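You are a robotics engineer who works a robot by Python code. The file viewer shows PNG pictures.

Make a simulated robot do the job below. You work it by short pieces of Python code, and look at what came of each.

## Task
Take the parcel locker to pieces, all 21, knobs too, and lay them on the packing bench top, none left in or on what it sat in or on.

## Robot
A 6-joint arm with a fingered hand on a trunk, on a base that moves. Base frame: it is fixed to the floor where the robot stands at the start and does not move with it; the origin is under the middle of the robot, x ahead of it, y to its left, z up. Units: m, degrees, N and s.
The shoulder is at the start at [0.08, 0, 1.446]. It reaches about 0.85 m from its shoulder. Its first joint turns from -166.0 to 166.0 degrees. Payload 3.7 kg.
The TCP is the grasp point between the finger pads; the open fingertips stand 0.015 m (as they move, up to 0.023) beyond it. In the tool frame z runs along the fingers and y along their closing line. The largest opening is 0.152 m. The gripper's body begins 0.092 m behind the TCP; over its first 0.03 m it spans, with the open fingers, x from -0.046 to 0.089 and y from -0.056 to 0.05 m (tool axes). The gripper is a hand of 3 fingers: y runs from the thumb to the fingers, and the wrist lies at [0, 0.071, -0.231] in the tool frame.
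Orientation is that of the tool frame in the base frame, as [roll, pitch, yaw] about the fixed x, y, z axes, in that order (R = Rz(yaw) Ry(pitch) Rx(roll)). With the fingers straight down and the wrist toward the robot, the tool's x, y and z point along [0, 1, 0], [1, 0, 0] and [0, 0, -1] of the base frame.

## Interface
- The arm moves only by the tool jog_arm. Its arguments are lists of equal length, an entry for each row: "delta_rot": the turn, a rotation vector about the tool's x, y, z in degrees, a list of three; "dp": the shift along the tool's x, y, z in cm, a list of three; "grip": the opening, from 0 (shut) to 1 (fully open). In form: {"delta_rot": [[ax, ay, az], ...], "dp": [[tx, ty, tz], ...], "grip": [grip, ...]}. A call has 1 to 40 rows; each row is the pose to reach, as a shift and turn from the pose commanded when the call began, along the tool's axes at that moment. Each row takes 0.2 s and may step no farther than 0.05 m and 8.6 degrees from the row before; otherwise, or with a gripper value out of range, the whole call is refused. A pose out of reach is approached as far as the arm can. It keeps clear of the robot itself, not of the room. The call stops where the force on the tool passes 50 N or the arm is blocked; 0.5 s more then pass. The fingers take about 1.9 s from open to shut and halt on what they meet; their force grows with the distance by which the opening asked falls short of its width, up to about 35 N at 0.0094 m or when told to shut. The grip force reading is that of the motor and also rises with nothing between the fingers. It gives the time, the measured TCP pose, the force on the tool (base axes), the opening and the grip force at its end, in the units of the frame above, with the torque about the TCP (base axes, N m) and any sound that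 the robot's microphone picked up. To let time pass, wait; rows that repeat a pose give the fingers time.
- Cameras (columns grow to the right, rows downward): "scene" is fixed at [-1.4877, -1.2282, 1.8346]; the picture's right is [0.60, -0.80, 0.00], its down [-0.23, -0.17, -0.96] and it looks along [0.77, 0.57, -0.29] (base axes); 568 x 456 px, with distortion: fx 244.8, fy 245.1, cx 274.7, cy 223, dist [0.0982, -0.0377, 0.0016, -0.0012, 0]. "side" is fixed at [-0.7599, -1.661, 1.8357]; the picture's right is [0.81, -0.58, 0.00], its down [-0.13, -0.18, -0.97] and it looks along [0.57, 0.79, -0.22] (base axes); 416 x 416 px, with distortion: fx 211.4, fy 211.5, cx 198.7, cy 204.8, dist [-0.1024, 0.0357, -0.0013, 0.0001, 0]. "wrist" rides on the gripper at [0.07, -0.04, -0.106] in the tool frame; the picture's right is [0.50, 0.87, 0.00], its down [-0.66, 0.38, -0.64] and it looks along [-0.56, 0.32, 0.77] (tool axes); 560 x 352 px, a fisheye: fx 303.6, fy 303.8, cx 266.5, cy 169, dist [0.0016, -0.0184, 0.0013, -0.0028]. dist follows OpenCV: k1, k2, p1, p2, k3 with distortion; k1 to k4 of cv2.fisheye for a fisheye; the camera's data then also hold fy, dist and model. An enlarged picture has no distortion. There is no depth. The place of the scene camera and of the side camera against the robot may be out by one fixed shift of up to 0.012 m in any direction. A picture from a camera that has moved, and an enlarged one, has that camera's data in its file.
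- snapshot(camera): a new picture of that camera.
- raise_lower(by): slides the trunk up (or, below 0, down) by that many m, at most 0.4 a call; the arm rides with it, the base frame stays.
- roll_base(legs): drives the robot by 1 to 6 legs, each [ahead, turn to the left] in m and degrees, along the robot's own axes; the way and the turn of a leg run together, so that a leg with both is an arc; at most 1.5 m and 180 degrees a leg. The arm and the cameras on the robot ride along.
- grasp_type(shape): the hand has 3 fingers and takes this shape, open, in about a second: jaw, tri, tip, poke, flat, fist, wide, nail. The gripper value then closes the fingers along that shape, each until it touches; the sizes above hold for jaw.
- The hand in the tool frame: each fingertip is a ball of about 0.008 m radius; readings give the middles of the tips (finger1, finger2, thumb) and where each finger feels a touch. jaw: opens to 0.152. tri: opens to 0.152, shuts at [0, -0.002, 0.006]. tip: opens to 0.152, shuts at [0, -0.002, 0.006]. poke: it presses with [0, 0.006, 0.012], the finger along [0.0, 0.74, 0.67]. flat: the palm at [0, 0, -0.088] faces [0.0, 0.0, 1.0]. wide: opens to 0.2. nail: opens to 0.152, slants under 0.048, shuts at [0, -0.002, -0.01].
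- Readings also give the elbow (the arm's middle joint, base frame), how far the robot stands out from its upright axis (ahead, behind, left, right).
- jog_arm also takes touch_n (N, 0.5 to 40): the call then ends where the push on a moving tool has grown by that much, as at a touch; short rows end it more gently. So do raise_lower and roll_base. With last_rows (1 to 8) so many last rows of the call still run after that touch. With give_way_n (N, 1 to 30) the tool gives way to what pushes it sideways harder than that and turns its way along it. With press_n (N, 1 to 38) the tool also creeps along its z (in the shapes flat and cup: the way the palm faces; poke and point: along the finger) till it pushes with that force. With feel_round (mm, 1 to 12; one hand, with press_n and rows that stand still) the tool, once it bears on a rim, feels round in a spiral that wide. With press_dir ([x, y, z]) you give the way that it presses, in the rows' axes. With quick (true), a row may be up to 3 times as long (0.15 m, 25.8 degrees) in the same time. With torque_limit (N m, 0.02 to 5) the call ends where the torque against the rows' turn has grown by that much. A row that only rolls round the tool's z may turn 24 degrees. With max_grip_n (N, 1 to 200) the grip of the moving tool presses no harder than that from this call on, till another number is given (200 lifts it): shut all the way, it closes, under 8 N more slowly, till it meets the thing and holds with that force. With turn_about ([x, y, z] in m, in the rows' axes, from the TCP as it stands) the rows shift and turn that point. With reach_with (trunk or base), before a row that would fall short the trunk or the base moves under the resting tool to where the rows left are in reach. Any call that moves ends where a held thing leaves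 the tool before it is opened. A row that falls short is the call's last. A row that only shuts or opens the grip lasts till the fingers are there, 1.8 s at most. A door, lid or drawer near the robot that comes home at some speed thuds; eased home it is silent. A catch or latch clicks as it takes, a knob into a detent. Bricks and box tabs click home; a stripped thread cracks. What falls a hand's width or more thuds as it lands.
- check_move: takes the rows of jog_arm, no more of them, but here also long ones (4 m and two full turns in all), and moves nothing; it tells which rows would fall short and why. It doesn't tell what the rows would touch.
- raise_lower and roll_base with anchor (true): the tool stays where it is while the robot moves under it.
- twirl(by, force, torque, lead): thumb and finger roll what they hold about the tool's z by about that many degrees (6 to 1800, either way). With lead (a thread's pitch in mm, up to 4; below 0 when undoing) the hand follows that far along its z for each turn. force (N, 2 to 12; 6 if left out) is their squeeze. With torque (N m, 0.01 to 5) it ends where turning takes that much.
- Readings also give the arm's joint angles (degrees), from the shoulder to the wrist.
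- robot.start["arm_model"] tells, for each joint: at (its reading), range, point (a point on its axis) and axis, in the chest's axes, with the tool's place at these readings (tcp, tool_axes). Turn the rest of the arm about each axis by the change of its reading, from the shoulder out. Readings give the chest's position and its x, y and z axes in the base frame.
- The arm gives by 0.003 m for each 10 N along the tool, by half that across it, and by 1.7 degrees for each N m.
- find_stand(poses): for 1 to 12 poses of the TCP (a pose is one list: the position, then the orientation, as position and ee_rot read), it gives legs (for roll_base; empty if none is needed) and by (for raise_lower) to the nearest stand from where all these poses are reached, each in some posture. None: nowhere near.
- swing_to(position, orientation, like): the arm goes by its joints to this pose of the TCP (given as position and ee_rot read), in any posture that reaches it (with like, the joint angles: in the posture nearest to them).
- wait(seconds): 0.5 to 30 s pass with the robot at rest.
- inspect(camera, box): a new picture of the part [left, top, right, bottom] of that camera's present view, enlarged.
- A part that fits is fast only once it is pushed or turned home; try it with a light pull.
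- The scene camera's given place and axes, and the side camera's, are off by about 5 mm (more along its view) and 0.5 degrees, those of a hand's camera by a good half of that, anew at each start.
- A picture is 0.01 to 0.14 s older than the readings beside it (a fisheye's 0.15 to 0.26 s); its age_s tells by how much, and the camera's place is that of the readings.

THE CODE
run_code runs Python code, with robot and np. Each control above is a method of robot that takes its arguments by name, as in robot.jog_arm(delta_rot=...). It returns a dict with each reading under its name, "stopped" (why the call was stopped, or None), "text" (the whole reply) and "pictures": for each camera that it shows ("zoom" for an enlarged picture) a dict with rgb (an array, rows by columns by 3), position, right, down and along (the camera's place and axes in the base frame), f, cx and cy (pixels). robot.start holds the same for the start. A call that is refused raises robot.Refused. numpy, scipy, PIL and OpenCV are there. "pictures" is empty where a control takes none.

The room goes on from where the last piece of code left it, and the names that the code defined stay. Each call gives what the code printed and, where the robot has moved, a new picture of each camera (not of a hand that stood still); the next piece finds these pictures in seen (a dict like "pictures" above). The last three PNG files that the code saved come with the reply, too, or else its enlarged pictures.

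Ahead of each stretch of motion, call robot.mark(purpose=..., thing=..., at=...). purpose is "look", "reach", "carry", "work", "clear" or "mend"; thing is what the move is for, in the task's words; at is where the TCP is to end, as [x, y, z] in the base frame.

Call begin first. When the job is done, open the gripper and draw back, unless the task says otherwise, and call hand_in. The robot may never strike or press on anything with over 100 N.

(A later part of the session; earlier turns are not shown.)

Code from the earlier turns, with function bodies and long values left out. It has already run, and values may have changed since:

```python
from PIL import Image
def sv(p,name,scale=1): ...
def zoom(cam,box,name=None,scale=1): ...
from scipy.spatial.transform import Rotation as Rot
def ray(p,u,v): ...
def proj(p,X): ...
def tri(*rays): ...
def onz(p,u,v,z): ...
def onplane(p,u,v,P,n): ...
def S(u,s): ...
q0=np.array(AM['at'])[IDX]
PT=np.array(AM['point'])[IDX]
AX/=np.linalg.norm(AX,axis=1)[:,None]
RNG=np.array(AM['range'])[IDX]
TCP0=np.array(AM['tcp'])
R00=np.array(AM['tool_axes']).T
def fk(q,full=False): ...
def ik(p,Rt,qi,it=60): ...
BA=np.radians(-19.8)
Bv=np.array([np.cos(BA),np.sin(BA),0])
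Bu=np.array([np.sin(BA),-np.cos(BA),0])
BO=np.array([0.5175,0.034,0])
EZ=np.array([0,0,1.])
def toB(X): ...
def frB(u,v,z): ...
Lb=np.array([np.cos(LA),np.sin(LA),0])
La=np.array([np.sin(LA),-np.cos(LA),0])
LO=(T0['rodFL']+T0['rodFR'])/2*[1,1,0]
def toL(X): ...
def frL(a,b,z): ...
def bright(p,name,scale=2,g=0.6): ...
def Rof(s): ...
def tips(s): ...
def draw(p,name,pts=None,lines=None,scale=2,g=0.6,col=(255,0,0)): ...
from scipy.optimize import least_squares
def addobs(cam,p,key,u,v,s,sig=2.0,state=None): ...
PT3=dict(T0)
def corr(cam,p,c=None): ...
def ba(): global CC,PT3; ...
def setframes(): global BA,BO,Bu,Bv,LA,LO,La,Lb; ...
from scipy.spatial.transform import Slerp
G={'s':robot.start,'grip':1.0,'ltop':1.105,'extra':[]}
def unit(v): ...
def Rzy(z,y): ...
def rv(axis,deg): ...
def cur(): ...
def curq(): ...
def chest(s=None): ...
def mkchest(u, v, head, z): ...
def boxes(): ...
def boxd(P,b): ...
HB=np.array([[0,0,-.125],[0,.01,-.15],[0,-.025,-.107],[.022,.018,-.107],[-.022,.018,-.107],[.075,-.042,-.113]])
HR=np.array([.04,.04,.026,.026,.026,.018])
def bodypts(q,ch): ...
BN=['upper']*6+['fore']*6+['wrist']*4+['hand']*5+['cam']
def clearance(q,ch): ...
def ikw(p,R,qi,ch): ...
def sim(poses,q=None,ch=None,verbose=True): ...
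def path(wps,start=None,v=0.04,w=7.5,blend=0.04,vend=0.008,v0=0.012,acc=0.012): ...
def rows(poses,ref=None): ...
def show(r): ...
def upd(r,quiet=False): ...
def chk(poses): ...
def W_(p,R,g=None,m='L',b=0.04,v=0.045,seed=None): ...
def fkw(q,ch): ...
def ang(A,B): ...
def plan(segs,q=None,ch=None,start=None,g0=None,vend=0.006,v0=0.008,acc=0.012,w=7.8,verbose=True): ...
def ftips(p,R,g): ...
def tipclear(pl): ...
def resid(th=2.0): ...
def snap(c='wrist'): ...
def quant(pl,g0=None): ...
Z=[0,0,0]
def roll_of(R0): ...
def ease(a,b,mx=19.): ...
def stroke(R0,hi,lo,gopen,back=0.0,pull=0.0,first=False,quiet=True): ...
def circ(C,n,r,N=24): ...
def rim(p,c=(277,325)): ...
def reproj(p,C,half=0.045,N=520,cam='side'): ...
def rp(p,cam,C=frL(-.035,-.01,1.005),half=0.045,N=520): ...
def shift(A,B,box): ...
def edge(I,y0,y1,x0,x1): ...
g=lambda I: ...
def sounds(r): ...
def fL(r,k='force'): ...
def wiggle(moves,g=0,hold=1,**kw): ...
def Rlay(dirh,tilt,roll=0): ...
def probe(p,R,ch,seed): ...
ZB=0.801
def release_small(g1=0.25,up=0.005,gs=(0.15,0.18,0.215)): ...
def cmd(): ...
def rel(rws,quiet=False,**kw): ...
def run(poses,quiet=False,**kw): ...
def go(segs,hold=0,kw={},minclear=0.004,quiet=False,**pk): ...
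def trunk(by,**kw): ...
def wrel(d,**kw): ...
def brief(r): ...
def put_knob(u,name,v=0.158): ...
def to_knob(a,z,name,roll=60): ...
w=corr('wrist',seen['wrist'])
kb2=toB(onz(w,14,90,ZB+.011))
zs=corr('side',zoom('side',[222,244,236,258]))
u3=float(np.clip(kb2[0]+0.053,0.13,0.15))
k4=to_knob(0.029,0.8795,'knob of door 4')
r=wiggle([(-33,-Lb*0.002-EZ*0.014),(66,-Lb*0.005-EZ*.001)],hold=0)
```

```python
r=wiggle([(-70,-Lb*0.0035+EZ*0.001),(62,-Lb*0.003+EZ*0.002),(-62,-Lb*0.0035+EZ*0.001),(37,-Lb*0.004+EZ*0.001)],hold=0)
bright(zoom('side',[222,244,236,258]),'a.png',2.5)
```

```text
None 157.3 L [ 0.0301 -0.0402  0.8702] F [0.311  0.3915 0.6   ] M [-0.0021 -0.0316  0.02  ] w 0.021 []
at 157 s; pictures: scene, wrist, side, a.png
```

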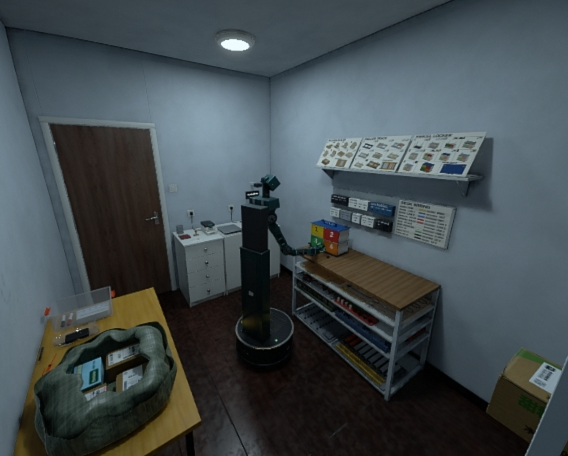

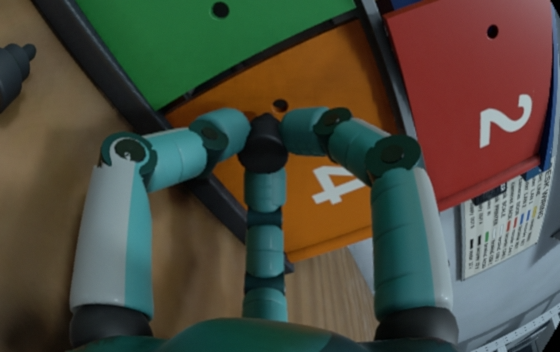

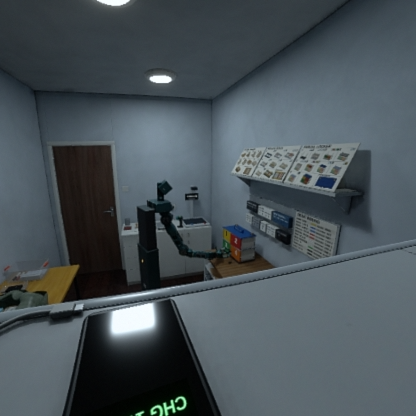

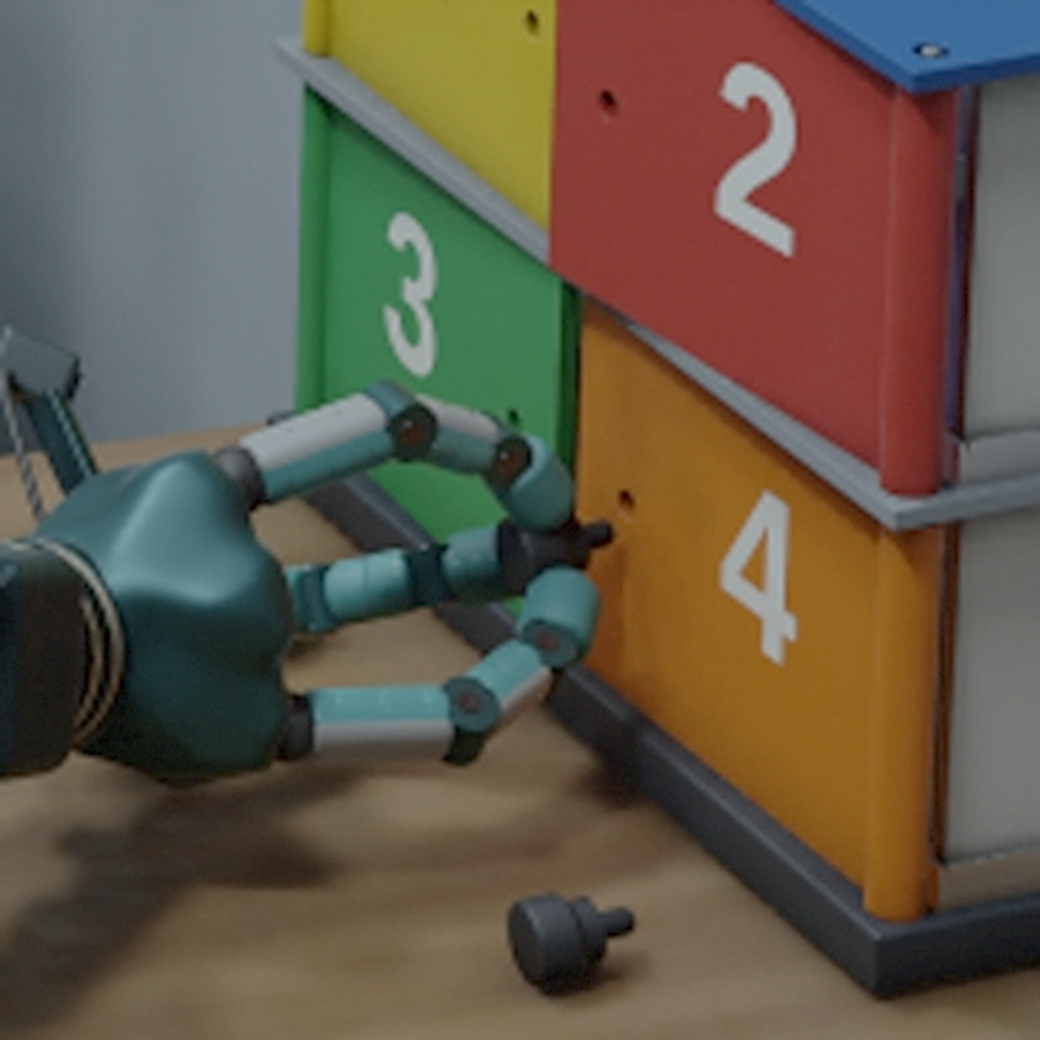

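```python
w=corr('wrist',seen['wrist']);kb3=toB(onz(w,3,82,ZB+.011));print('knob3',kb3)
r=put_knob(float(np.clip(kb3[0]+0.051,0.19,0.205)),'knob of door 4')
rng=np.random.default_rng(0)
def Rdown(thumb,lean=None,deg=0):
    R=Rzy(-EZ,-unit(thumb))
    if deg: R=rv(np.cross(EZ,unit(lean)),deg)@R   # the hand's back leans toward `lean`
    return R
def bdir(deg): return Bv*np.cos(np.radians(deg))-Bu*np.sin(np.radians(deg))  # degrees left of the bench's depth axis
def aik(p,R,ch,flip=False):
    x=ch[1].T@(p-ch[0]);Rc=ch[1].T@R
    F0=fk([0]*6,True);wt=F0[1].T@(F0[2][4]-F0[0]);wc=x+Rc@wt-[0.08,0,0]
    q1=-np.degrees(np.arctan2(wc[1],wc[0]));rr=np.hypot(*wc[:2]);d=np.hypot(rr,wc[2]);l1,l2=0.3431,0.2640
    if d>l1+l2 or d<0.1: return None,d
    e=np.degrees(np.arccos((d*d-l1*l1-l2*l2)/(2*l1*l2)));b=np.degrees(np.arctan2(rr,-wc[2]))-np.degrees(np.arctan2(l2*np.sin(np.radians(e)),l1+l2*np.cos(np.radians(e))))
    q=np.array([q1,b-5.84,e+5.84+7.6,0,0,0]);Rf=fk(q)[1]@F0[1].T;D=Rf.T@Rc@F0[1].T
    a,bb,c=Rot.from_matrix(D).as_euler('ZYZ',degrees=True)
    q[3:]=(-a,-bb,-c) if not flip else (-a+180,bb,-c+180);q[3:]=(q[3:]+180)%360-180
    return q,d
def marg(q): return np.minimum(q-RNG[:,0],RNG[:,1]-q)
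q,d=aik(*cur(),chest());print(q,curq(),d)
for (u,v,h) in ((.2,-.30,0),(.35,-.30,0),(.42,-.30,20)):
  for z in (1.35,1.47):
    ch=mkchest(u,v,h,z)
    for nm in ('nutL','nutR'):
        ok=[]
        for th in range(-180,181,10):
            q,d=aik(PT3[nm]-[0,0,.003],Rdown(bdir(th)),ch)
            if q is not None and marg(q).min()>3 and d<.597: ok.append((th,int(q[5]),clearance(q,ch)[0]))
        print(u,v,h,z,nm,ok)
```

```text
knob3 [0.1488 0.1608 0.812 ]
{'n': 11, 'err': 0.0, 'margin': array([127.,  80.,  56.,  94.,  32., 133.]), 'clear': (0.031, 'hand/bench'), 'at': 0, 'minq5': 59, 'qend': array([ 27.,  20.,  83.,  38., -78.,  36.])}
{'stopped': None, 'time': 160.1, 'position': [0.6274, -0.1842, 0.8217], 'force': [-0.1, -0.1, 0.7], 'moment': [0.02, -0.01, -0.01], 'width': 0.021, 'finger_force': 34.5, 'joint angles': [26.6, 19.9, 0.0, 82.6, 38.1, -77.8, 36.0]} L [-0.0188 -0.0726  0.8217] B [0.1993 0.1593 0.8217] chest z 1.2716
   touch : [[0.01, 0.0057, 0.0056], [-0.0084, 0.005, 0.0054], [-0.0002, -0.0128, 0.0053]]
   joints allow a turn about the tool's z of : [100.0, -230.0]
None 160.1 L [-0.0188 -0.0726  0.8217] F [ 0.1221 -0.0714  0.7   ] M [ 0.0046  0.0219 -0.01  ] w 0.021 34.5 []
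None 161.6 L [-0.0185 -0.0732  0.8277] F [0.  0.  0.4] M [-0.0046 -0.0219 -0.01  ] w 0.0377 0.0 []
[ 26.5232  19.8448  83.6056  37.9877 -78.5554  36.6929] [ 26.7  19.9  83.5  38.  -78.5  36.5] 0.4988793365999459
0.2 -0.3 0 1.35 nutL [(-60, -109, 0.059), (-50, -119, 0.059), (-40, -129, 0.059), (-30, -139, 0.059), (-20, -148, 0.059), (-10, -157, 0.059), (0, -166, 0.055), (30, 165, 0.023), (40, 156, 0.016), (50, 147, 0.012), (60, 138, 0.011), (70, 128, 0.012), (80, 118, 0.016), (90, 108, 0.024)]
0.2 -0.3 0 1.35 nutR [(-70, -122, 0.049), (-60, -133, 0.05), (-50, -143, 0.048), (-40, -153, 0.045), (-30, -163, 0.042), (0, 166, 0.03), (10, 156, 0.017), (20, 146, 0.007), (30, 136, -0.002), (40, 126, -0.009)]
0.2 -0.3 0 1.47 nutL [(-40, -118, 0.059), (-30, -129, 0.059), (-20, -140, 0.059), (-10, -152, 0.059), (0, -163, 0.055), (30, 162, 0.023), (40, 150, 0.016), (50, 139, 0.012), (60, 128, 0.011), (70, 117, 0.012)]
0.2 -0.3 0 1.47 nutR [(-50, -135, 0.048), (-40, -147, 0.045), (-30, -159, 0.042), (0, 163, 0.03), (10, 151, 0.017), (20, 138, 0.007)]
0.35 -0.3 0 1.35 nutL [(10, -160, 0.042), (40, 165, 0.016), (50, 154, 0.012)]
0.35 -0.3 0 1.35 nutR [(-70, -112, 0.049), (-60, -122, 0.05), (-50, -132, 0.048), (-40, -142, 0.045), (-30, -151, 0.042), (-20, -161, 0.04), (20, 161, 0.007), (30, 152, -0.002), (40, 142, -0.009), (50, 133, -0.013), (60, 123, -0.014), (70, 113, -0.013)]
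0.35 -0.3 0 1.47 nutL []
0.35 -0.3 0 1.47 nutR [(-50, -122, 0.048), (-40, -133, 0.045), (-30, -144, 0.042), (-20, -156, 0.04), (-10, -167, 0.039), (10, 168, 0.017), (20, 157, 0.007), (30, 145, -0.002), (40, 134, -0.009), (50, 123, -0.013)]
0.42 -0.3 20 1.35 nutL []
0.42 -0.3 20 1.35 nutR [(-60, -117, 0.05), (-50, -127, 0.048), (-40, -137, 0.045), (-30, -147, 0.042), (-20, -156, 0.04), (-10, -166, 0.039), (20, 165, 0.007), (30, 155, -0.002), (40, 146, -0.009), (50, 136, -0.013), (60, 126, -0.014), (70, 115, -0.013)]
0.42 -0.3 20 1.47 nutL []
0.42 -0.3 20 1.47 nutR [(-40, -127, 0.045), (-30, -139, 0.042), (-20, -151, 0.04), (-10, -162, 0.039), (20, 161, 0.007), (30, 149, -0.002), (40, 138, -0.009), (50, 126, -0.013)]
at 162 s; pictures: scene, wrist, side
```

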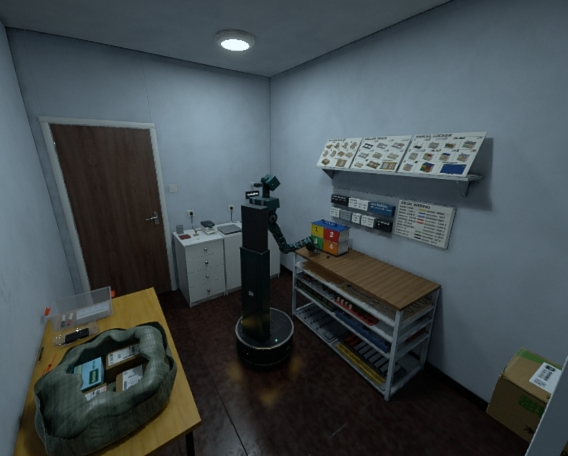

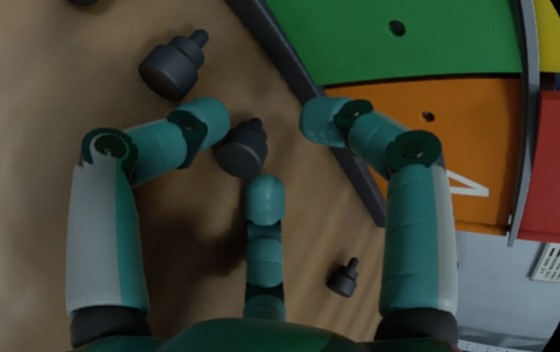

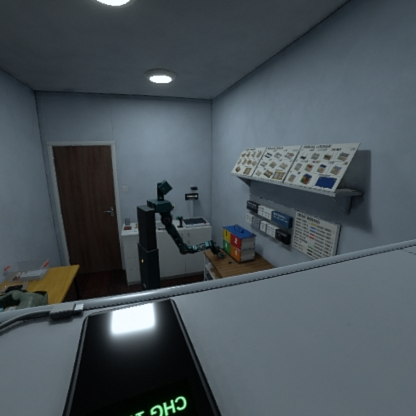

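```python
zb=corr('scene',zoom('scene',[228,295,318,375]))
draw(zb,'a.png',lines=[circ(np.array([0,0,z]),EZ,.268,48) for z in (0.03,.30)]+[[frB(0,0,z),frB(.6,0,z)] for z in (0.0,0.12)]+[[frB(0,0,0),frB(0,0,.8)]],g=.5)
bright(zoom('side',[226,222,258,240]),'b.png',2.5)
print(toB([0,0,0]),G['s']['robot x, y, heading'])
```

```text
[ 0.2379 -0.4934  0.    ] [0.0002, -0.0002, -0.2]
at 162 s; pictures: a.png, b.png
```

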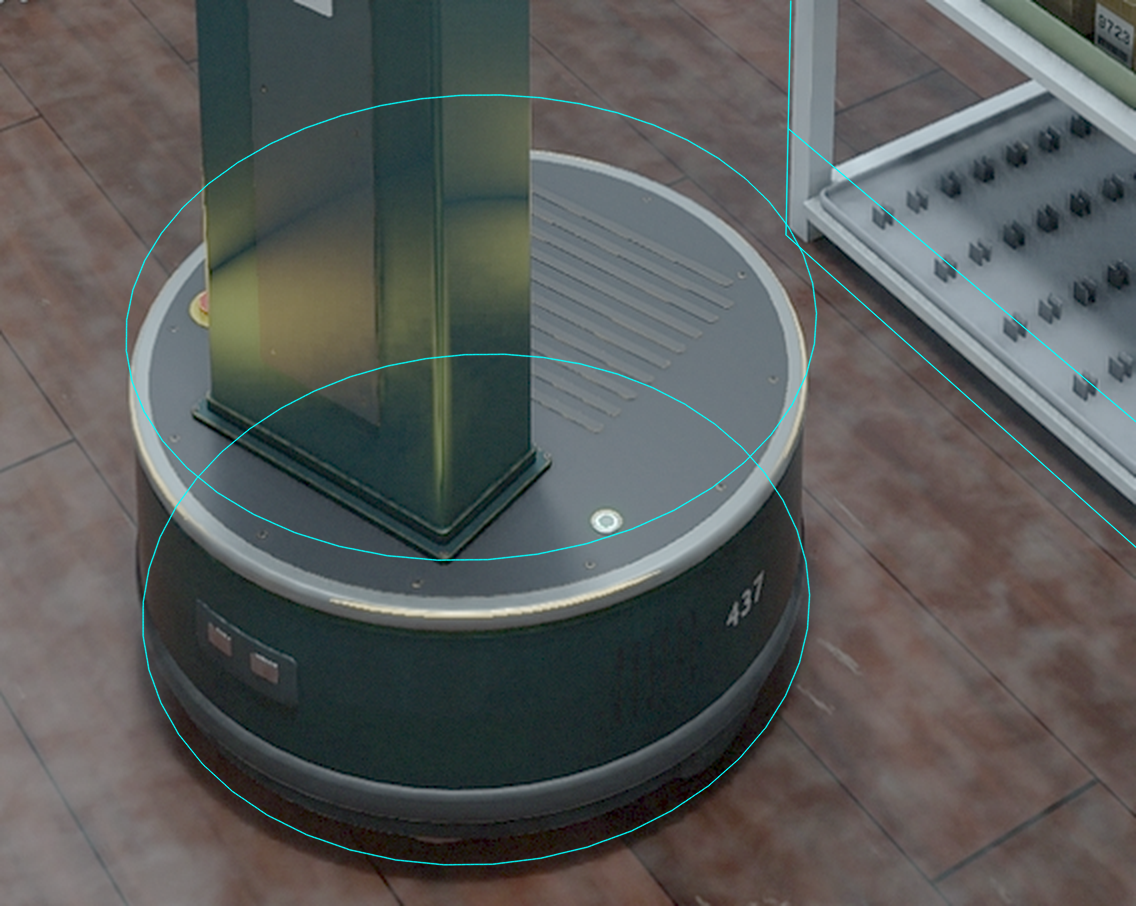

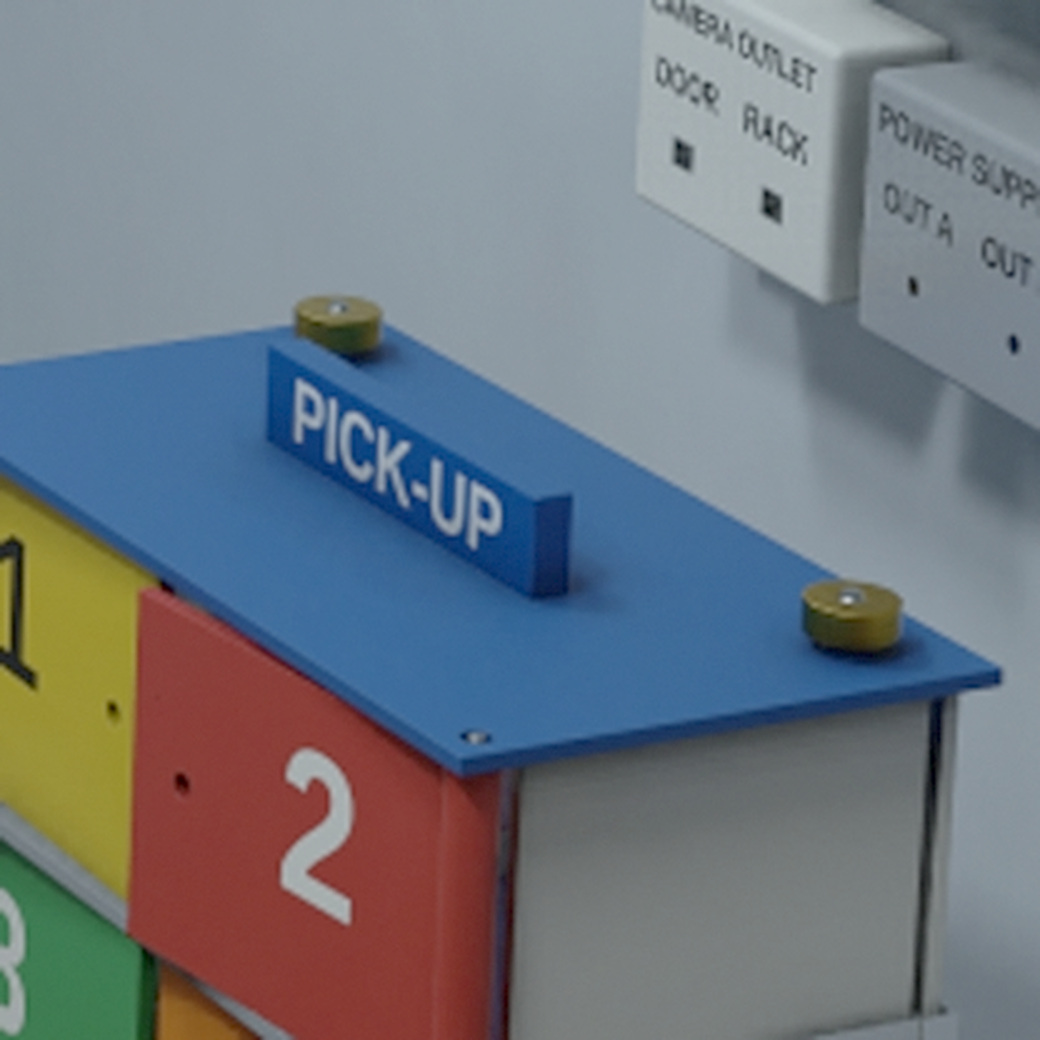

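```python
def drive(legs,**kw):
    r=upd(robot.roll_base(legs=legs,**kw));G['cmd']=None
    x,y,h=r['robot x, y, heading'];print('base',toB([x,y,0])[:2],h-np.degrees(BA));return r
c=chest();fw=c[1][:,0];D=0.208
ch1=(c[0]+D*fw+0.09*EZ,c[1]);nL=PT3['nutL'].copy()
for th in range(-100,20,10):
    q,d=aik(nL,Rdown(bdir(th)),ch1);print(th,None if q is None else (q.round(0),round(d,3),clearance(q,ch1)))
RN=Rdown(bdir(-75));pre=nL+0.05*EZ-D*fw
ch0=(c[0]+0.09*EZ,c[1]);qs,_=aik(pre,RN,ch0);p,R=cmd()
G['ltop']=1.075
pl=plan([W_(p+0.09*EZ+0.10*EZ-0.04*Bv,rv(Bv,-25)@R,m='J',b=.1),W_(pre,RN,0.32,m='J',seed=qs)],q=curq(),ch=ch0);print(tipclear(pl));print([toB(x[0]).round(2).tolist() for x in pl])
```

```text
-100 None
-90 None
-80 (array([   4.,   72.,   32.,  -41., -104.,  -95.]), np.float64(0.599), (0.062, 'hand/locker'))
-70 (array([   4.,   67.,   43.,  -41., -103., -106.]), np.float64(0.587), (0.062, 'hand/locker'))
-60 (array([   4.,   63.,   51.,  -39., -100., -117.]), np.float64(0.575), (0.062, 'hand/locker'))
-50 (array([   5.,   61.,   58.,  -36.,  -97., -126.]), np.float64(0.563), (0.062, 'hand/locker'))
-40 (array([   5.,   58.,   63.,  -32.,  -94., -136.]), np.float64(0.553), (0.062, 'hand/locker'))
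-30 (array([   6.,   56.,   67.,  -26.,  -92., -145.]), np.float64(0.543), (0.062, 'hand/locker'))
-20 (array([   7.,   55.,   70.,  -20.,  -90., -154.]), np.float64(0.536), (0.062, 'hand/locker'))
-10 (array([   8.,   54.,   72.,  -14.,  -88., -163.]), np.float64(0.53), (0.062, 'hand/locker'))
0 (array([  10.,   54.,   74.,   -7.,  -88., -172.]), np.float64(0.527), (0.055, 'cam/wallbox'))
10 (array([ 11.,  53.,  74.,   1., -87., 179.]), np.float64(0.526), (0.042, 'cam/wallbox'))
{'n': 27, 'err': 0.0, 'margin': array([138.,  51.,  38., 122.,   7.,  67.]), 'clear': (0.051, 'hand/locker'), 'at': 15, 'minq5': 80, 'qend': array([   4.,   73.,   40.,  -42., -108., -105.])}
(-0.028, 'locker', 16)
[[0.2, 0.16, 0.92], [0.19, 0.15, 0.94], [0.19, 0.15, 0.96], [0.19, 0.14, 0.99], [0.19, 0.14, 1.01], [0.19, 0.15, 1.03], [0.18, 0.16, 1.03], [0.18, 0.18, 1.04], [0.17, 0.19, 1.04], [0.16, 0.2, 1.05], [0.15, 0.21, 1.05], [0.14, 0.22, 1.05], [0.13, 0.22, 1.06], [0.13, 0.23, 1.06], [0.12, 0.23, 1.06], [0.11, 0.23, 1.07], [0.11, 0.23, 1.07], [0.11, 0.23, 1.07], [0.1, 0.22, 1.08], [0.1, 0.22, 1.08], [0.1, 0.21, 1.09], [0.1, 0.2, 1.1], [0.11, 0.2, 1.11], [0.11, 0.19, 1.12], [0.11, 0.18, 1.13], [0.12, 0.17, 1.13], [0.12, 0.17, 1.14]]
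at 162 s; pictures: none, as the robot has not moved
```

```python
RN=Rdown(bdir(-72))
Rm=Slerp([0,1],Rot.from_matrix([R,RN]))(.55).as_matrix()
segs=[W_(frB(.16,.125,1.05),Rm,0.3,b=.15),W_(pre,RN,0.32)]
pl=plan(segs,q=curq(),ch=ch0);print(tipclear(pl))
if G['info']['err']<1e-3 and tipclear(pl)[0]>0.02 and G['info']['clear'][0]>0.02:
    robot.mark(purpose='reach',thing='left nut',at=nL.tolist())
    trunk(0.09)
    r=go(segs)
    r=drive([[D,0]])
    r=upd(robot.wait(seconds=.5))
    w=snap();draw(corr('wrist',w),'a.png',np.vstack([tips(r)]+[PT3[k] for k in PT3]))
    bright(zoom('side',[222,215,250,240]),'b.png',2.5)
```

```text
{'n': 26, 'err': 0.1602, 'margin': array([136.,  52.,  41., 122.,   0.,  64.]), 'clear': (0.073, 'hand/locker'), 'at': 9, 'minq5': 81, 'qend': array([   4.,   72.,   43.,  -42., -107., -108.])}
(-0.012, 'locker', 10)
at 162 s; pictures: none, as the robot has not moved
```

```python
def fkv(Q):
    N=len(Q);R=np.tile(np.eye(3),(N,1,1));t=np.zeros((N,3));P=[]
    for i in range(6):
        P.append(R@PT[i]+t)
        a=np.radians(Q[:,i]-q0[i]);K=np.array([[0,-AX[i][2],AX[i][1]],[AX[i][2],0,-AX[i][0]],[-AX[i][1],AX[i][0],0]])
        Ri=np.eye(3)+np.sin(a)[:,None,None]*K+(1-np.cos(a))[:,None,None]*(K@K)
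        t=np.einsum('nij,nj->ni',R,PT[i]-Ri@PT[i])+t;R=R@Ri
    return R@TCP0+t,R@R00,np.stack(P,1)
G['held']=None   # (points in tool frame, radii)
def toolpts(g):
    r=0.008+0.076*g;d=np.array([[.866,.5,0],[-.866,.5,0],[0,-1,0]])
    P=np.vstack([HB,d*r+[0,0,.006],d*(0.043+0.5*(r-0.008))+[0,0,-.04]]);rad=np.r_[HR,[.009]*3,[.011]*3]
    if G['held'] is not None: P=np.vstack([P,G['held'][0]]);rad=np.r_[rad,G['held'][1]]
    return P,rad
def allpts(Q,ch,g):
    x,R,P=fkv(Q);t=np.linspace(0,1,6)[None,:,None];TP,tr=toolpts(g)
    pts=np.concatenate([P[:,1:2]+t*(P[:,2:3]-P[:,1:2]),P[:,2:3]+t*(P[:,4:5]-P[:,2:3]),P[:,4:5]+np.array([.3,.6,1.,1.3])[None,:,None]*(P[:,5:6]-P[:,4:5]),x[:,None]+np.einsum('nij,kj->nki',R,TP)],1)
    rad=np.r_[[.065]*6,[.06,.055,.05,.05,.05,.055],[.055,.05,.045,.04],tr]
    return ch[0]+pts@ch[1].T,rad,x,R
def dists(Q,ch,g):
    P,rad,x,R=allpts(Q,ch,g);F=P.reshape(-1,3)
    bx=boxes();D=np.stack([boxd(F,b) for b in bx],1).reshape(len(Q),-1,len(bx))-rad[None,:,None]
    col=boxd(F,('col',ch[0],ch[1],[-.26,-.14,-1.5],[-.055,.14,.3])).reshape(len(Q),-1)-rad;col[:,:2]=1
    return np.concatenate([D,col[...,None]],2),x,R
def optpath(qa,qb,ch,g,margin=0.035,N=40,K=5,init=None):
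    t=np.linspace(0,1,N);B=np.sin(np.pi*np.outer(t,np.arange(1,K+1)));base=qa+np.outer(t,qb-qa)
    D0=dists(np.array([qa,qb]),ch,g)[0]
    need=np.minimum(margin,np.minimum(D0[0][None]+0.25*t[:,None,None],D0[1][None]+0.25*(1-t)[:,None,None]))
    lm=np.minimum(5,np.minimum(marg(qa)[None]+30*t[:,None],marg(qb)[None]+30*(1-t)[:,None]))
    def res(c):
        Q=base+B@c.reshape(K,6);D,x,R=dists(Q,ch,g)
        col=np.clip(need-D,0,None).max(2)
        lim=np.clip(lm-np.minimum(Q-RNG[:,0],RNG[:,1]-Q),0,None)
        return np.r_[(np.radians(np.diff(Q,axis=0))*[.4,.4,.3,.15,.15,.1]).ravel(),np.diff(x,axis=0).ravel()*1.3,np.diff(R,axis=0).ravel()*.12,(np.diff(x,2,axis=0)*6).ravel(),col.ravel()*4,lim.ravel()*.03]
    best=None
    for c0 in ([np.zeros(K*6)] if init is None else [init])+[np.r_[[0,a,b,0,0,0],np.zeros(6*K-6)] for a,b in ((20,10),(-20,35))]:
        s=least_squares(res,c0,x_scale=10,max_nfev=40)
        Q=base+B@s.x.reshape(K,6);viol=(need-dists(Q,ch,g)[0]).max()
        if best is None or s.cost<best[0]: best=(s.cost,s.x,viol)
        if viol<0.006: break
    tt=np.linspace(0,1,120);return qa+np.outer(tt,qb-qa)+np.sin(np.pi*np.outer(tt,np.arange(1,K+1)))@best[1].reshape(K,6)
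def plan(segs,q=None,ch=None,start=None,g0=None,vend=0.006,v0=0.008,acc=0.012,w=7.8,verbose=True):
    ch=ch or chest();g=G['grip'] if g0 is None else g0
    if q is None: q=curq();start=start or cur()
    if start is not None: q,_=ikw(*start,q,ch)
    p,R=fkw(q,ch);Q=[q];GG=[g];V=[segs[0]['v']];J=[];err=0;FREE=[False]
    for sg in segs:
        g1=g if sg['g'] is None else sg['g']
        n=int(max(np.linalg.norm(sg['p']-p),.3*ang(R,sg['R']))/0.006)+3
        if sg['m'] in 'JO':
            sd=sg['seed']
            if sd is None: sd=aik(sg['p'],sg['R'],ch)[0]
            if sd is None: sd=q
            q1,e=ikw(sg['p'],sg['R'],sd,ch);err=max(err,e)
            QQ=optpath(q,q1,ch,max(g,g1),margin=sg.get('mg',0.035)) if sg['m']=='O' else q+np.outer(np.linspace(0,1,n),q1-q)
            for t,x in zip(np.linspace(0,1,len(QQ))[1:],QQ[1:]): Q.append(x);GG.append(g+min(1,t*1.5)*(g1-g));V.append(sg['v']);FREE.append(True)
        else:
            d=Rot.from_matrix(R.T@sg['R']).as_rotvec();q1=q
            for t in np.linspace(0,1,n)[1:]:
                q1,e=ikw(p+t*(sg['p']-p),R@Rot.from_rotvec(t*d).as_matrix(),q1,ch);err=max(err,e);Q.append(q1);GG.append(g+t*(g1-g));V.append(sg['v']);FREE.append(False)
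        q,p,R,g=q1,sg['p'],sg['R'],g1;J.append((len(Q)-1,sg['b']))
    Q=np.array(Q);V=np.array(V)
    def metr(Q):
        x,R,_=fkv(Q);dp=np.linalg.norm(np.diff(x,axis=0),axis=1);da=np.linalg.norm(np.diff(R,axis=0),axis=(1,2))/np.sqrt(2)
        return np.maximum.reduce([dp,da*0.045/np.radians(w),np.abs(np.diff(Q,axis=0)).max(1)*0.045/11,np.full(len(dp),1e-7)])
    s=np.r_[0,np.cumsum(metr(Q))];js=[0]+[s[i] for i,_ in J];Q0=Q.copy()
    itp=lambda x,Q=Q0:np.array([np.interp(x,s,Q[:,j]) for j in range(6)])
    for k,(i,b) in enumerate(J[:-1]):
        r=min(b,(js[k+1]-js[k])*.5,(js[k+2]-js[k+1])*.5)
        if r<1e-4: V[i]=min(V[i],0.008);continue
        for j in np.where(np.abs(s-s[i])<r)[0]:
            t=(s[j]-s[i]+r)/(2*r);Q[j]=(1-t)*itp(s[i]-r*(1-t))+t*itp(s[i]+r*t)
    ds=metr(Q);V[0]=min(V[0],v0);V[-1]=min(V[-1],vend)
    for i in range(1,len(V)): V[i]=min(V[i],np.sqrt(V[i-1]**2+2*acc*ds[i-1]))
    for i in range(len(V)-2,-1,-1): V[i]=min(V[i],np.sqrt(V[i+1]**2+2*acc*ds[i]))
    tt=np.r_[0,np.cumsum(ds/((V[1:]+V[:-1])/2))];n=max(1,int(np.ceil(tt[-1])))
    ts=np.linspace(0,tt[-1],n+1)[1:];QR=np.stack([np.interp(ts,tt,Q[:,j]) for j in range(6)],1);gs=np.interp(ts,tt,GG)
    out=[(*fkw(qq,ch),float(x)) for qq,x in zip(QR,gs)];out[-1]=(segs[-1]['p'],segs[-1]['R'],out[-1][2])
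    bn=[b[0] for b in boxes()]+['column'];pn=BN+['tip']*3+['knuckle']*3+['held']*200
    D=dists(QR,ch,max(GG))[0];i,j,k=np.unravel_index(D[:,:22].argmin(),D[:,:22].shape)
    fr=np.interp(ts,tt,np.array(FREE,float))>.99;free=None
    if fr.any():
        Df=np.where(fr[:,None,None],D,9);a,b_,c=np.unravel_index(Df.argmin(),Df.shape);free=(round(float(Df.min()),3),pn[b_]+'/'+bn[c],int(a))
    G['info']=dict(n=n,err=round(float(err),4),margin=np.minimum(QR-RNG[:,0],RNG[:,1]-QR).min(0).round(0),clear=(round(float(D[i,j,k]),3),pn[j]+'/'+bn[k],int(i)),free=free,minq5=round(float(np.abs(QR[:,4]).min())),qend=QR[-1].round(0));G['QR']=QR
    if verbose: print(G['info'])
    return out
G['extra']=[('sign',LO,np.stack([La,Lb,EZ],1),[-.082,.073,1.07],[.082,.089,1.106]),('knobs',BO,np.stack([Bu,Bv,EZ],1),[.07,.145,ZB],[.37,.19,ZB+.022])]
import time;t0=time.time()
segs=[W_(pre,RN,0.32,'O')]
pl=plan(segs,q=curq(),ch=ch0);print(time.time()-t0,[toB(x[0]).round(2).tolist() for x in pl])
```

```text
{'n': 28, 'err': 0.0, 'margin': array([135.,  52.,  41., 122.,   5.,  55.]), 'clear': (0.054, 'hand/locker', 19), 'free': (0.022, 'tip/locker', 0), 'minq5': 80, 'qend': array([   4.,   72.,   43.,  -42., -107., -108.])}
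4.24080228805542 [[0.2, 0.16, 0.92], [0.2, 0.15, 0.92], [0.19, 0.15, 0.92], [0.19, 0.14, 0.92], [0.19, 0.14, 0.92], [0.18, 0.13, 0.92], [0.18, 0.13, 0.93], [0.17, 0.13, 0.93], [0.17, 0.13, 0.93], [0.17, 0.13, 0.94], [0.16, 0.13, 0.94], [0.16, 0.13, 0.95], [0.16, 0.13, 0.95], [0.16, 0.13, 0.96], [0.15, 0.13, 0.96], [0.15, 0.12, 0.97], [0.15, 0.12, 0.98], [0.15, 0.12, 0.99], [0.14, 0.12, 1.0], [0.14, 0.12, 1.01], [0.14, 0.12, 1.02], [0.14, 0.12, 1.03], [0.14, 0.13, 1.05], [0.13, 0.14, 1.08], [0.13, 0.15, 1.1], [0.12, 0.16, 1.12], [0.12, 0.17, 1.13], [0.12, 0.17, 1.14]]
at 162 s; pictures: none, as the robot has not moved
```

```python
robot.mark(purpose='reach',thing='left nut',at=nL.tolist())
trunk(0.09)
r=go(segs)
r=drive([[D,0]])
r=upd(robot.wait(seconds=.5))
w=snap();draw(corr('wrist',w),'a.png',np.vstack([tips(r)]+[PT3[k] for k in PT3]))
bright(zoom('side',[222,215,250,240]),'b.png',2.5)
```

```text
{'stopped': None, 'time': 164.1, 'position': [0.6261, -0.1843, 0.9163], 'force': [0.6, -0.2, -0.7], 'moment': [-0.02, 0.02, 0.02], 'width': 0.0373, 'finger_force': 0.1, 'joint angles': [26.6, 19.9, 0.0, 83.8, 38.0, -78.8, 36.8]} L [-0.0184 -0.0739  0.9163] B [0.1998 0.1581 0.9163] chest z 1.3594
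{'n': 28, 'err': 0.0, 'margin': array([135.,  52.,  41., 122.,   5.,  55.]), 'clear': (0.054, 'hand/locker', 19), 'free': (0.023, 'tip/locker', 0), 'minq5': 80, 'qend': array([   4.,   72.,   43.,  -42., -107., -108.])}
{'stopped': None, 'time': 170.1, 'position': [0.6647, -0.1124, 1.1364], 'force': [0.2, 0.3, -0.1], 'moment': [0.0, 0.0, -0.01], 'width': 0.0475, 'finger_force': 0.1, 'joint angles': [4.0, 72.8, 0.0, 41.5, -42.2, -107.1, -108.2]} L [-0.0977 -0.0547  1.1364] B [0.1191 0.1702 1.1364] chest z 1.3594
   joints allow a turn about the tool's z of : [10.0, -70.0]
{'stopped': None, 'time': 172.4, 'position': [0.8677, -0.1111, 1.1378], 'force': [0.1, -0.2, 0.2], 'moment': [-0.04, -0.01, -0.02], 'width': 0.0475, 'finger_force': 0.2, 'joint angles': [4.1, 72.7, 0.0, 41.6, -42.1, -107.1, -108.2]} L [-0.1504  0.1413  1.1378] B [0.0493 0.3608 1.1378] chest z 1.3611
base [ 0.1679 -0.304 ] 19.948451962466738
{'stopped': None, 'time': 172.9, 'position': [0.8676, -0.1112, 1.1364], 'force': [-0.1, -0.4, 0.1], 'moment': [-0.01, -0.03, 0.04], 'width': 0.0475, 'finger_force': 0.2, 'joint angles': [4.1, 72.7, 0.0, 41.6, -42.1, -107.1, -108.3]} L [-0.1502  0.1412  1.1364] B [0.0494 0.3607 1.1364] chest z 1.3604
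   mean force : [0.16, 0.05, 0.01]
at 173 s; pictures: scene, wrist, side, a.png, b.png
```

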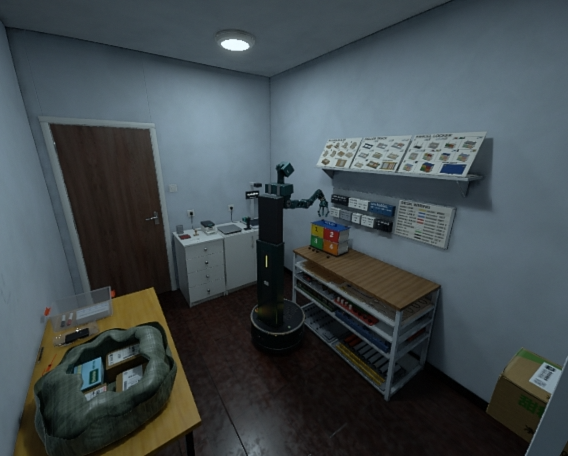

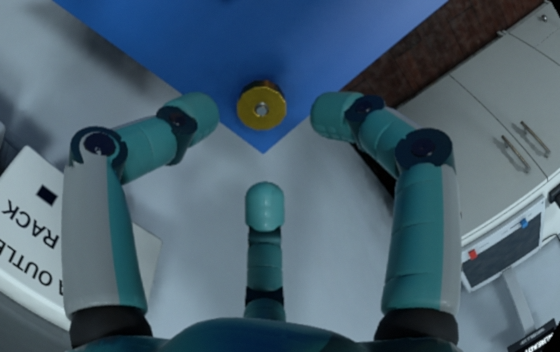

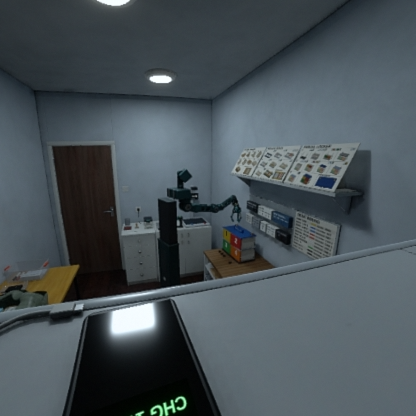

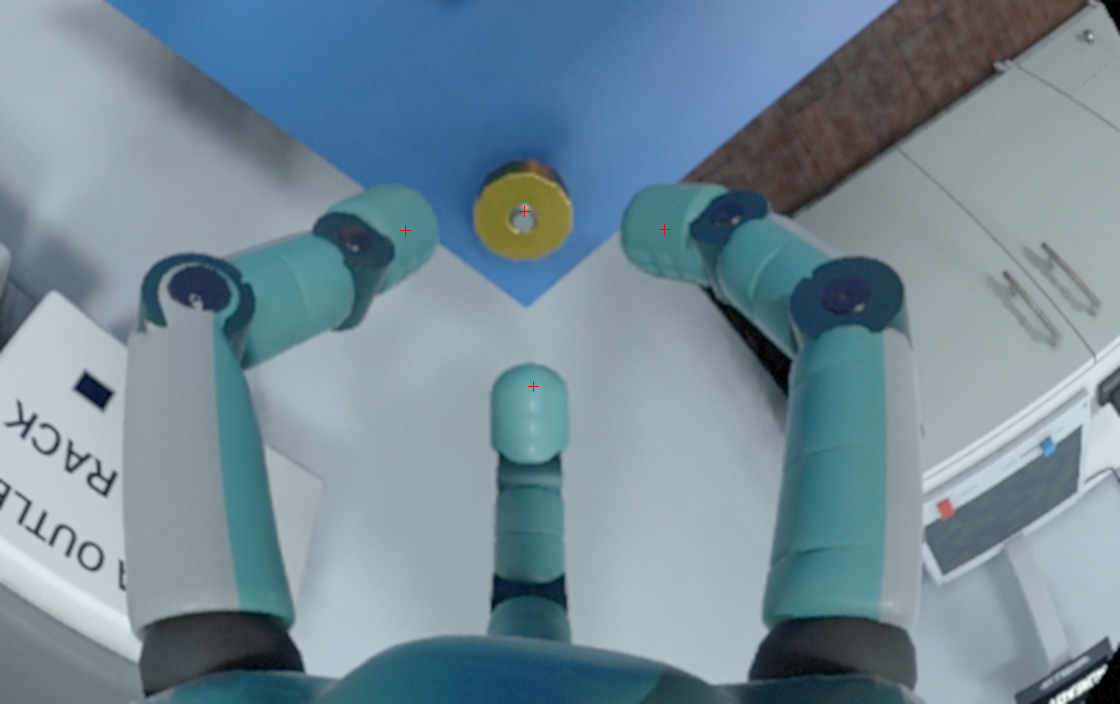

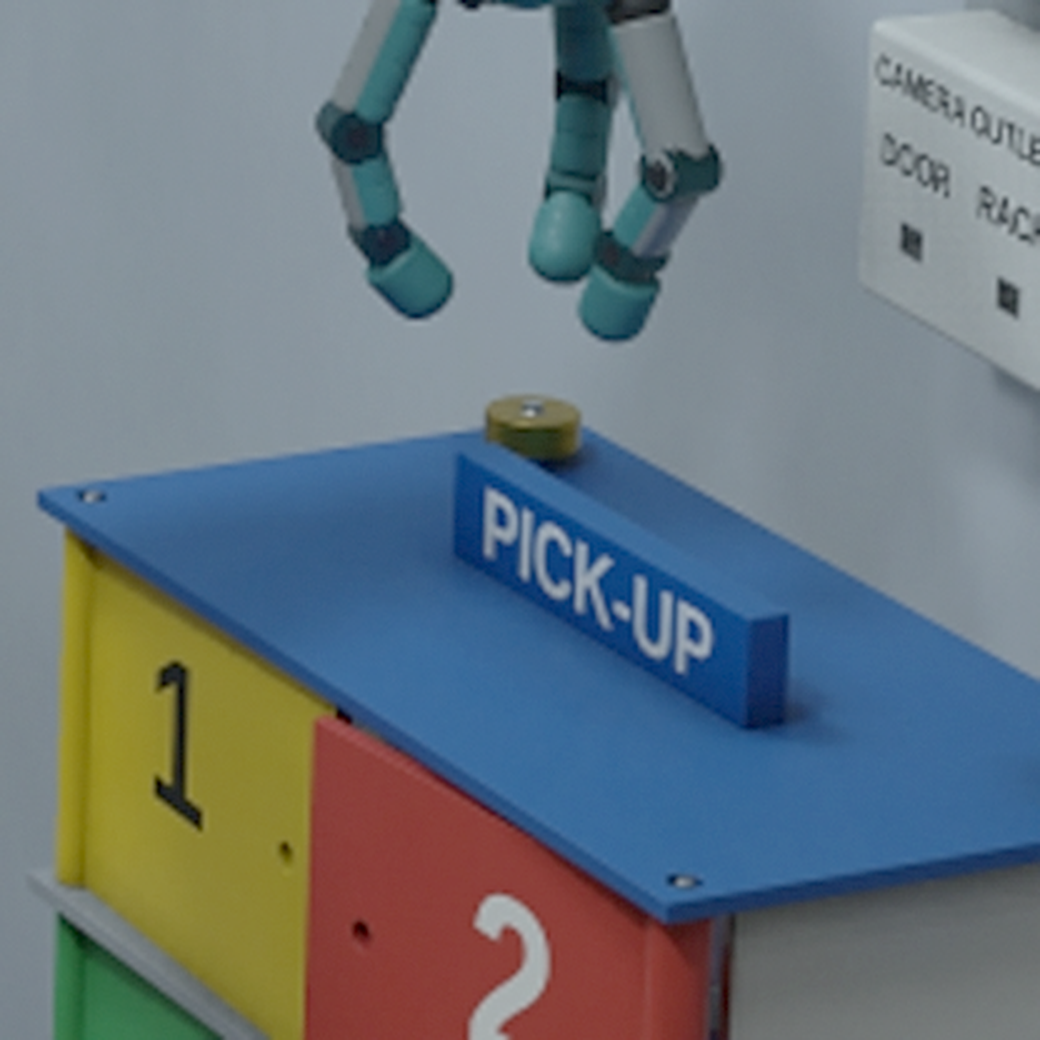

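```python
X=onz(corr('wrist',w),S(523,2),S(216,2),1.086);print(toL(X),toL(nL));addobs('wrist',w,'nutL',523,216,2,2)
nL=(0.7*X+0.3*nL)*[1,1,0]+1.0868*EZ
r=go([W_(nL+0.025*EZ,RN,v=.02,b=.01),W_(nL,RN,v=.012)],kw={})
robot.mark(purpose='work',thing='left nut',at=(nL+0.02*EZ).tolist())
r=rel([(Z,Z,0)],quiet=True,max_grip_n=25);brief(r);print(r['touch'],r['fingertips'])
r=wrel([EZ*0.002*i for i in range(1,4)],quiet=True,touch_n=8);brief(r)
bright(zoom('side',[228,219,244,233]),'a.png',2.5)
```

```text
[-0.1511  0.1472  1.086 ] [-0.1502  0.1457  1.086 ]
{'n': 4, 'err': 0.0, 'margin': array([160.,  52.,  34., 122.,  10.,  66.]), 'clear': (0.071, 'fore/bracket', 0), 'free': None, 'minq5': 101, 'qend': array([   4.,   70.,   36.,  -41., -101., -102.])}
{'stopped': None, 'time': 174.0, 'position': [0.8743, -0.1111, 1.0878], 'force': [-0.2, 0.0, 1.5], 'moment': [0.01, 0.01, 0.02], 'width': 0.0478, 'finger_force': 0.0, 'joint angles': [4.0, 71.2, 0.0, 34.1, -40.7, -100.6, -101.6]} L [-0.152   0.1477  1.0878] B [0.0471 0.367  1.0878] chest z 1.3588
   touch : [[0.0269, 0.0154, 0.0163], [-0.0276, 0.015, 0.0157], None]
   joints allow a turn about the tool's z of : [0.0, -70.0]
None 174.9 L [-0.1521  0.1467  1.0878] F [-0.394  -1.6537  2.9   ] M [-0.0366  0.0214  0.01  ] w 0.0264 0.1 []
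[[0.0167, 0.0092, 0.0129], None, [0.0007, -0.0132, 0.0069]] [[0.0198, 0.0104, 0.0063], [-0.0199, 0.0118, 0.0063], [0.0007, -0.0218, 0.0073]]
stopped in row 3: the force on the tool changed by as much as was asked; the commanded pose now lies on the row's line, as far along as the tool got 176.4 L [-0.1504  0.1474  1.0877] F [-0.0482  2.1582 -3.3   ] M [-0.0168 -0.0147 -0.01  ] w 0.0223 25.6 []
at 176 s; pictures: scene, wrist, side, a.png
```

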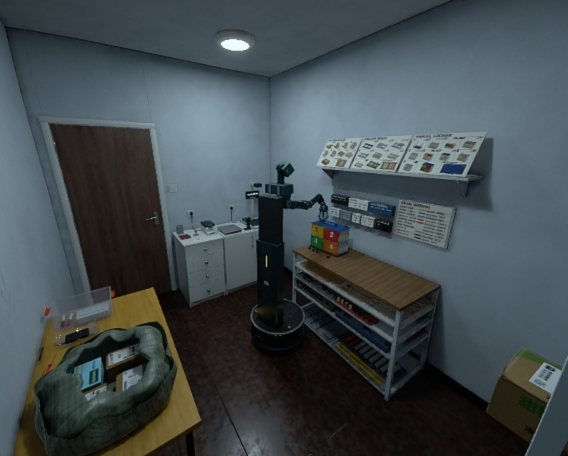

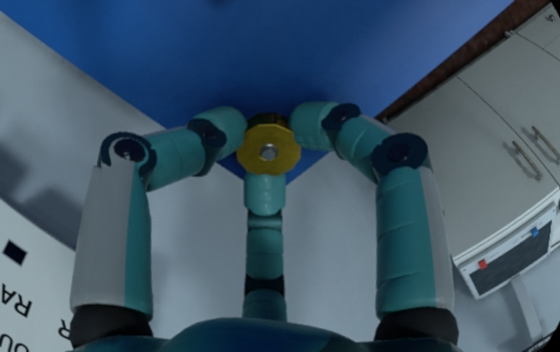

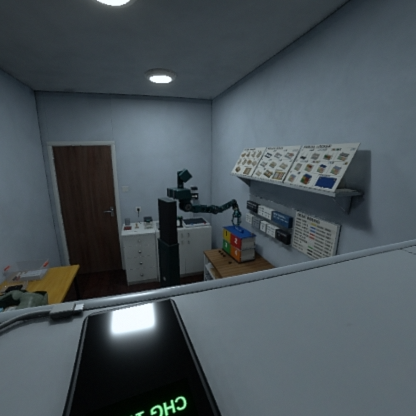

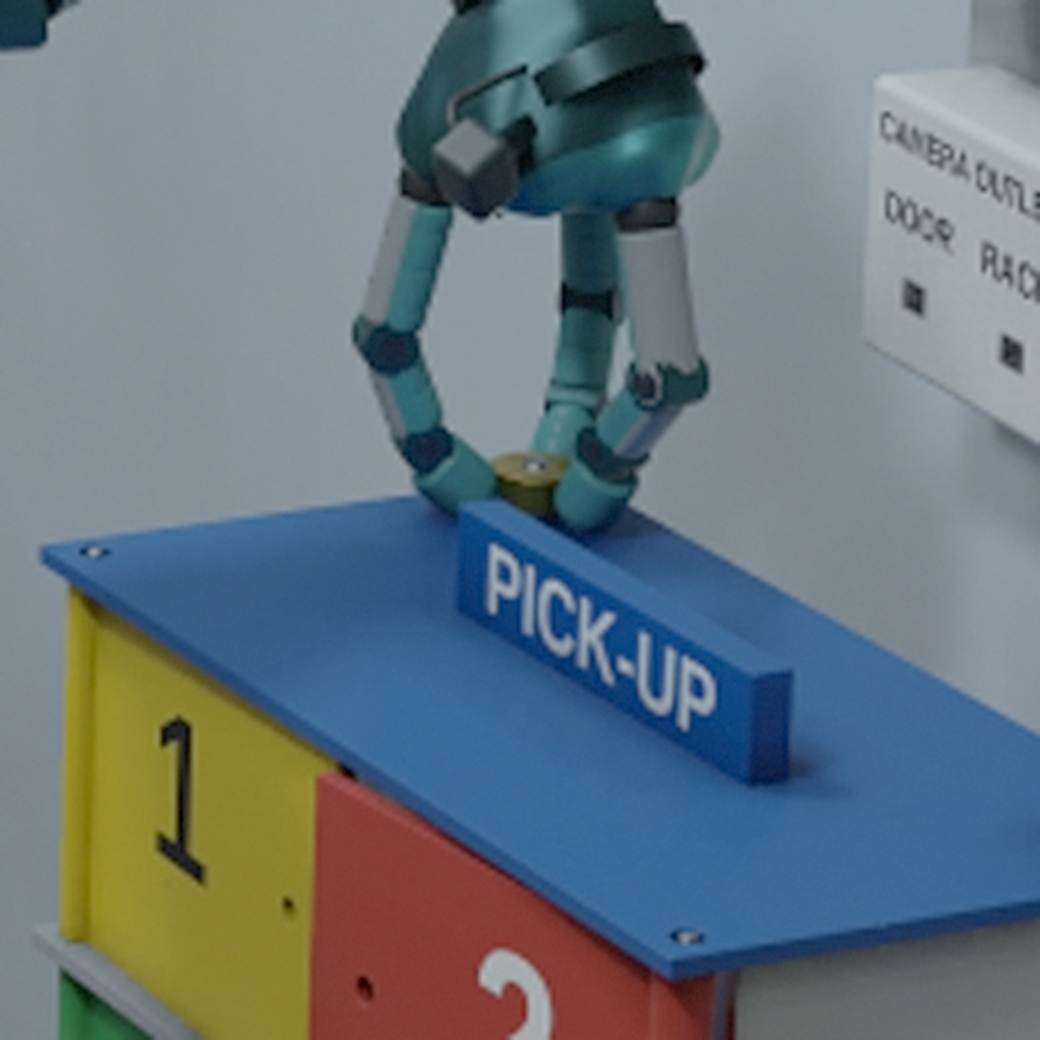

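```python
n0=zoom('wrist',[225,110,310,190]);s0=zoom('side',[228,219,244,233])
print(G['s']['touch'],G['s']['fingertips'])
rw=[(Z,[0,0,x],0) for x in ease(0,-66,15)]
r=rel(rw+[rw[-1]]*2,quiet=True,torque_limit=0.6);brief(r);print(r['mean force'],r['joint angles'])
n1=zoom('wrist',[225,110,310,190])
Image.fromarray(g(np.hstack([n0['rgb'],n1['rgb']]))).save('a.png')
```

```text
[[0.0145, 0.0084, 0.0059], [-0.0099, 0.0083, 0.0049], [0.0015, -0.013, 0.0061]] [[0.0183, 0.0105, 0.0064], [-0.0142, 0.0091, 0.0046], [0.0006, -0.0183, 0.0061]]
None 178.6 L [-0.1536  0.1466  1.0899] F [-3.9825 -1.7663 -4.4   ] M [-0.0071 -0.0122 -0.03  ] w 0.0223 25.1 []
[-1.23, 5.3, -4.66] [8.8, 55.0, 0.0, 71.1, -10.6, -87.3, -166.5]
at 179 s; pictures: scene, wrist, side, a.png
```

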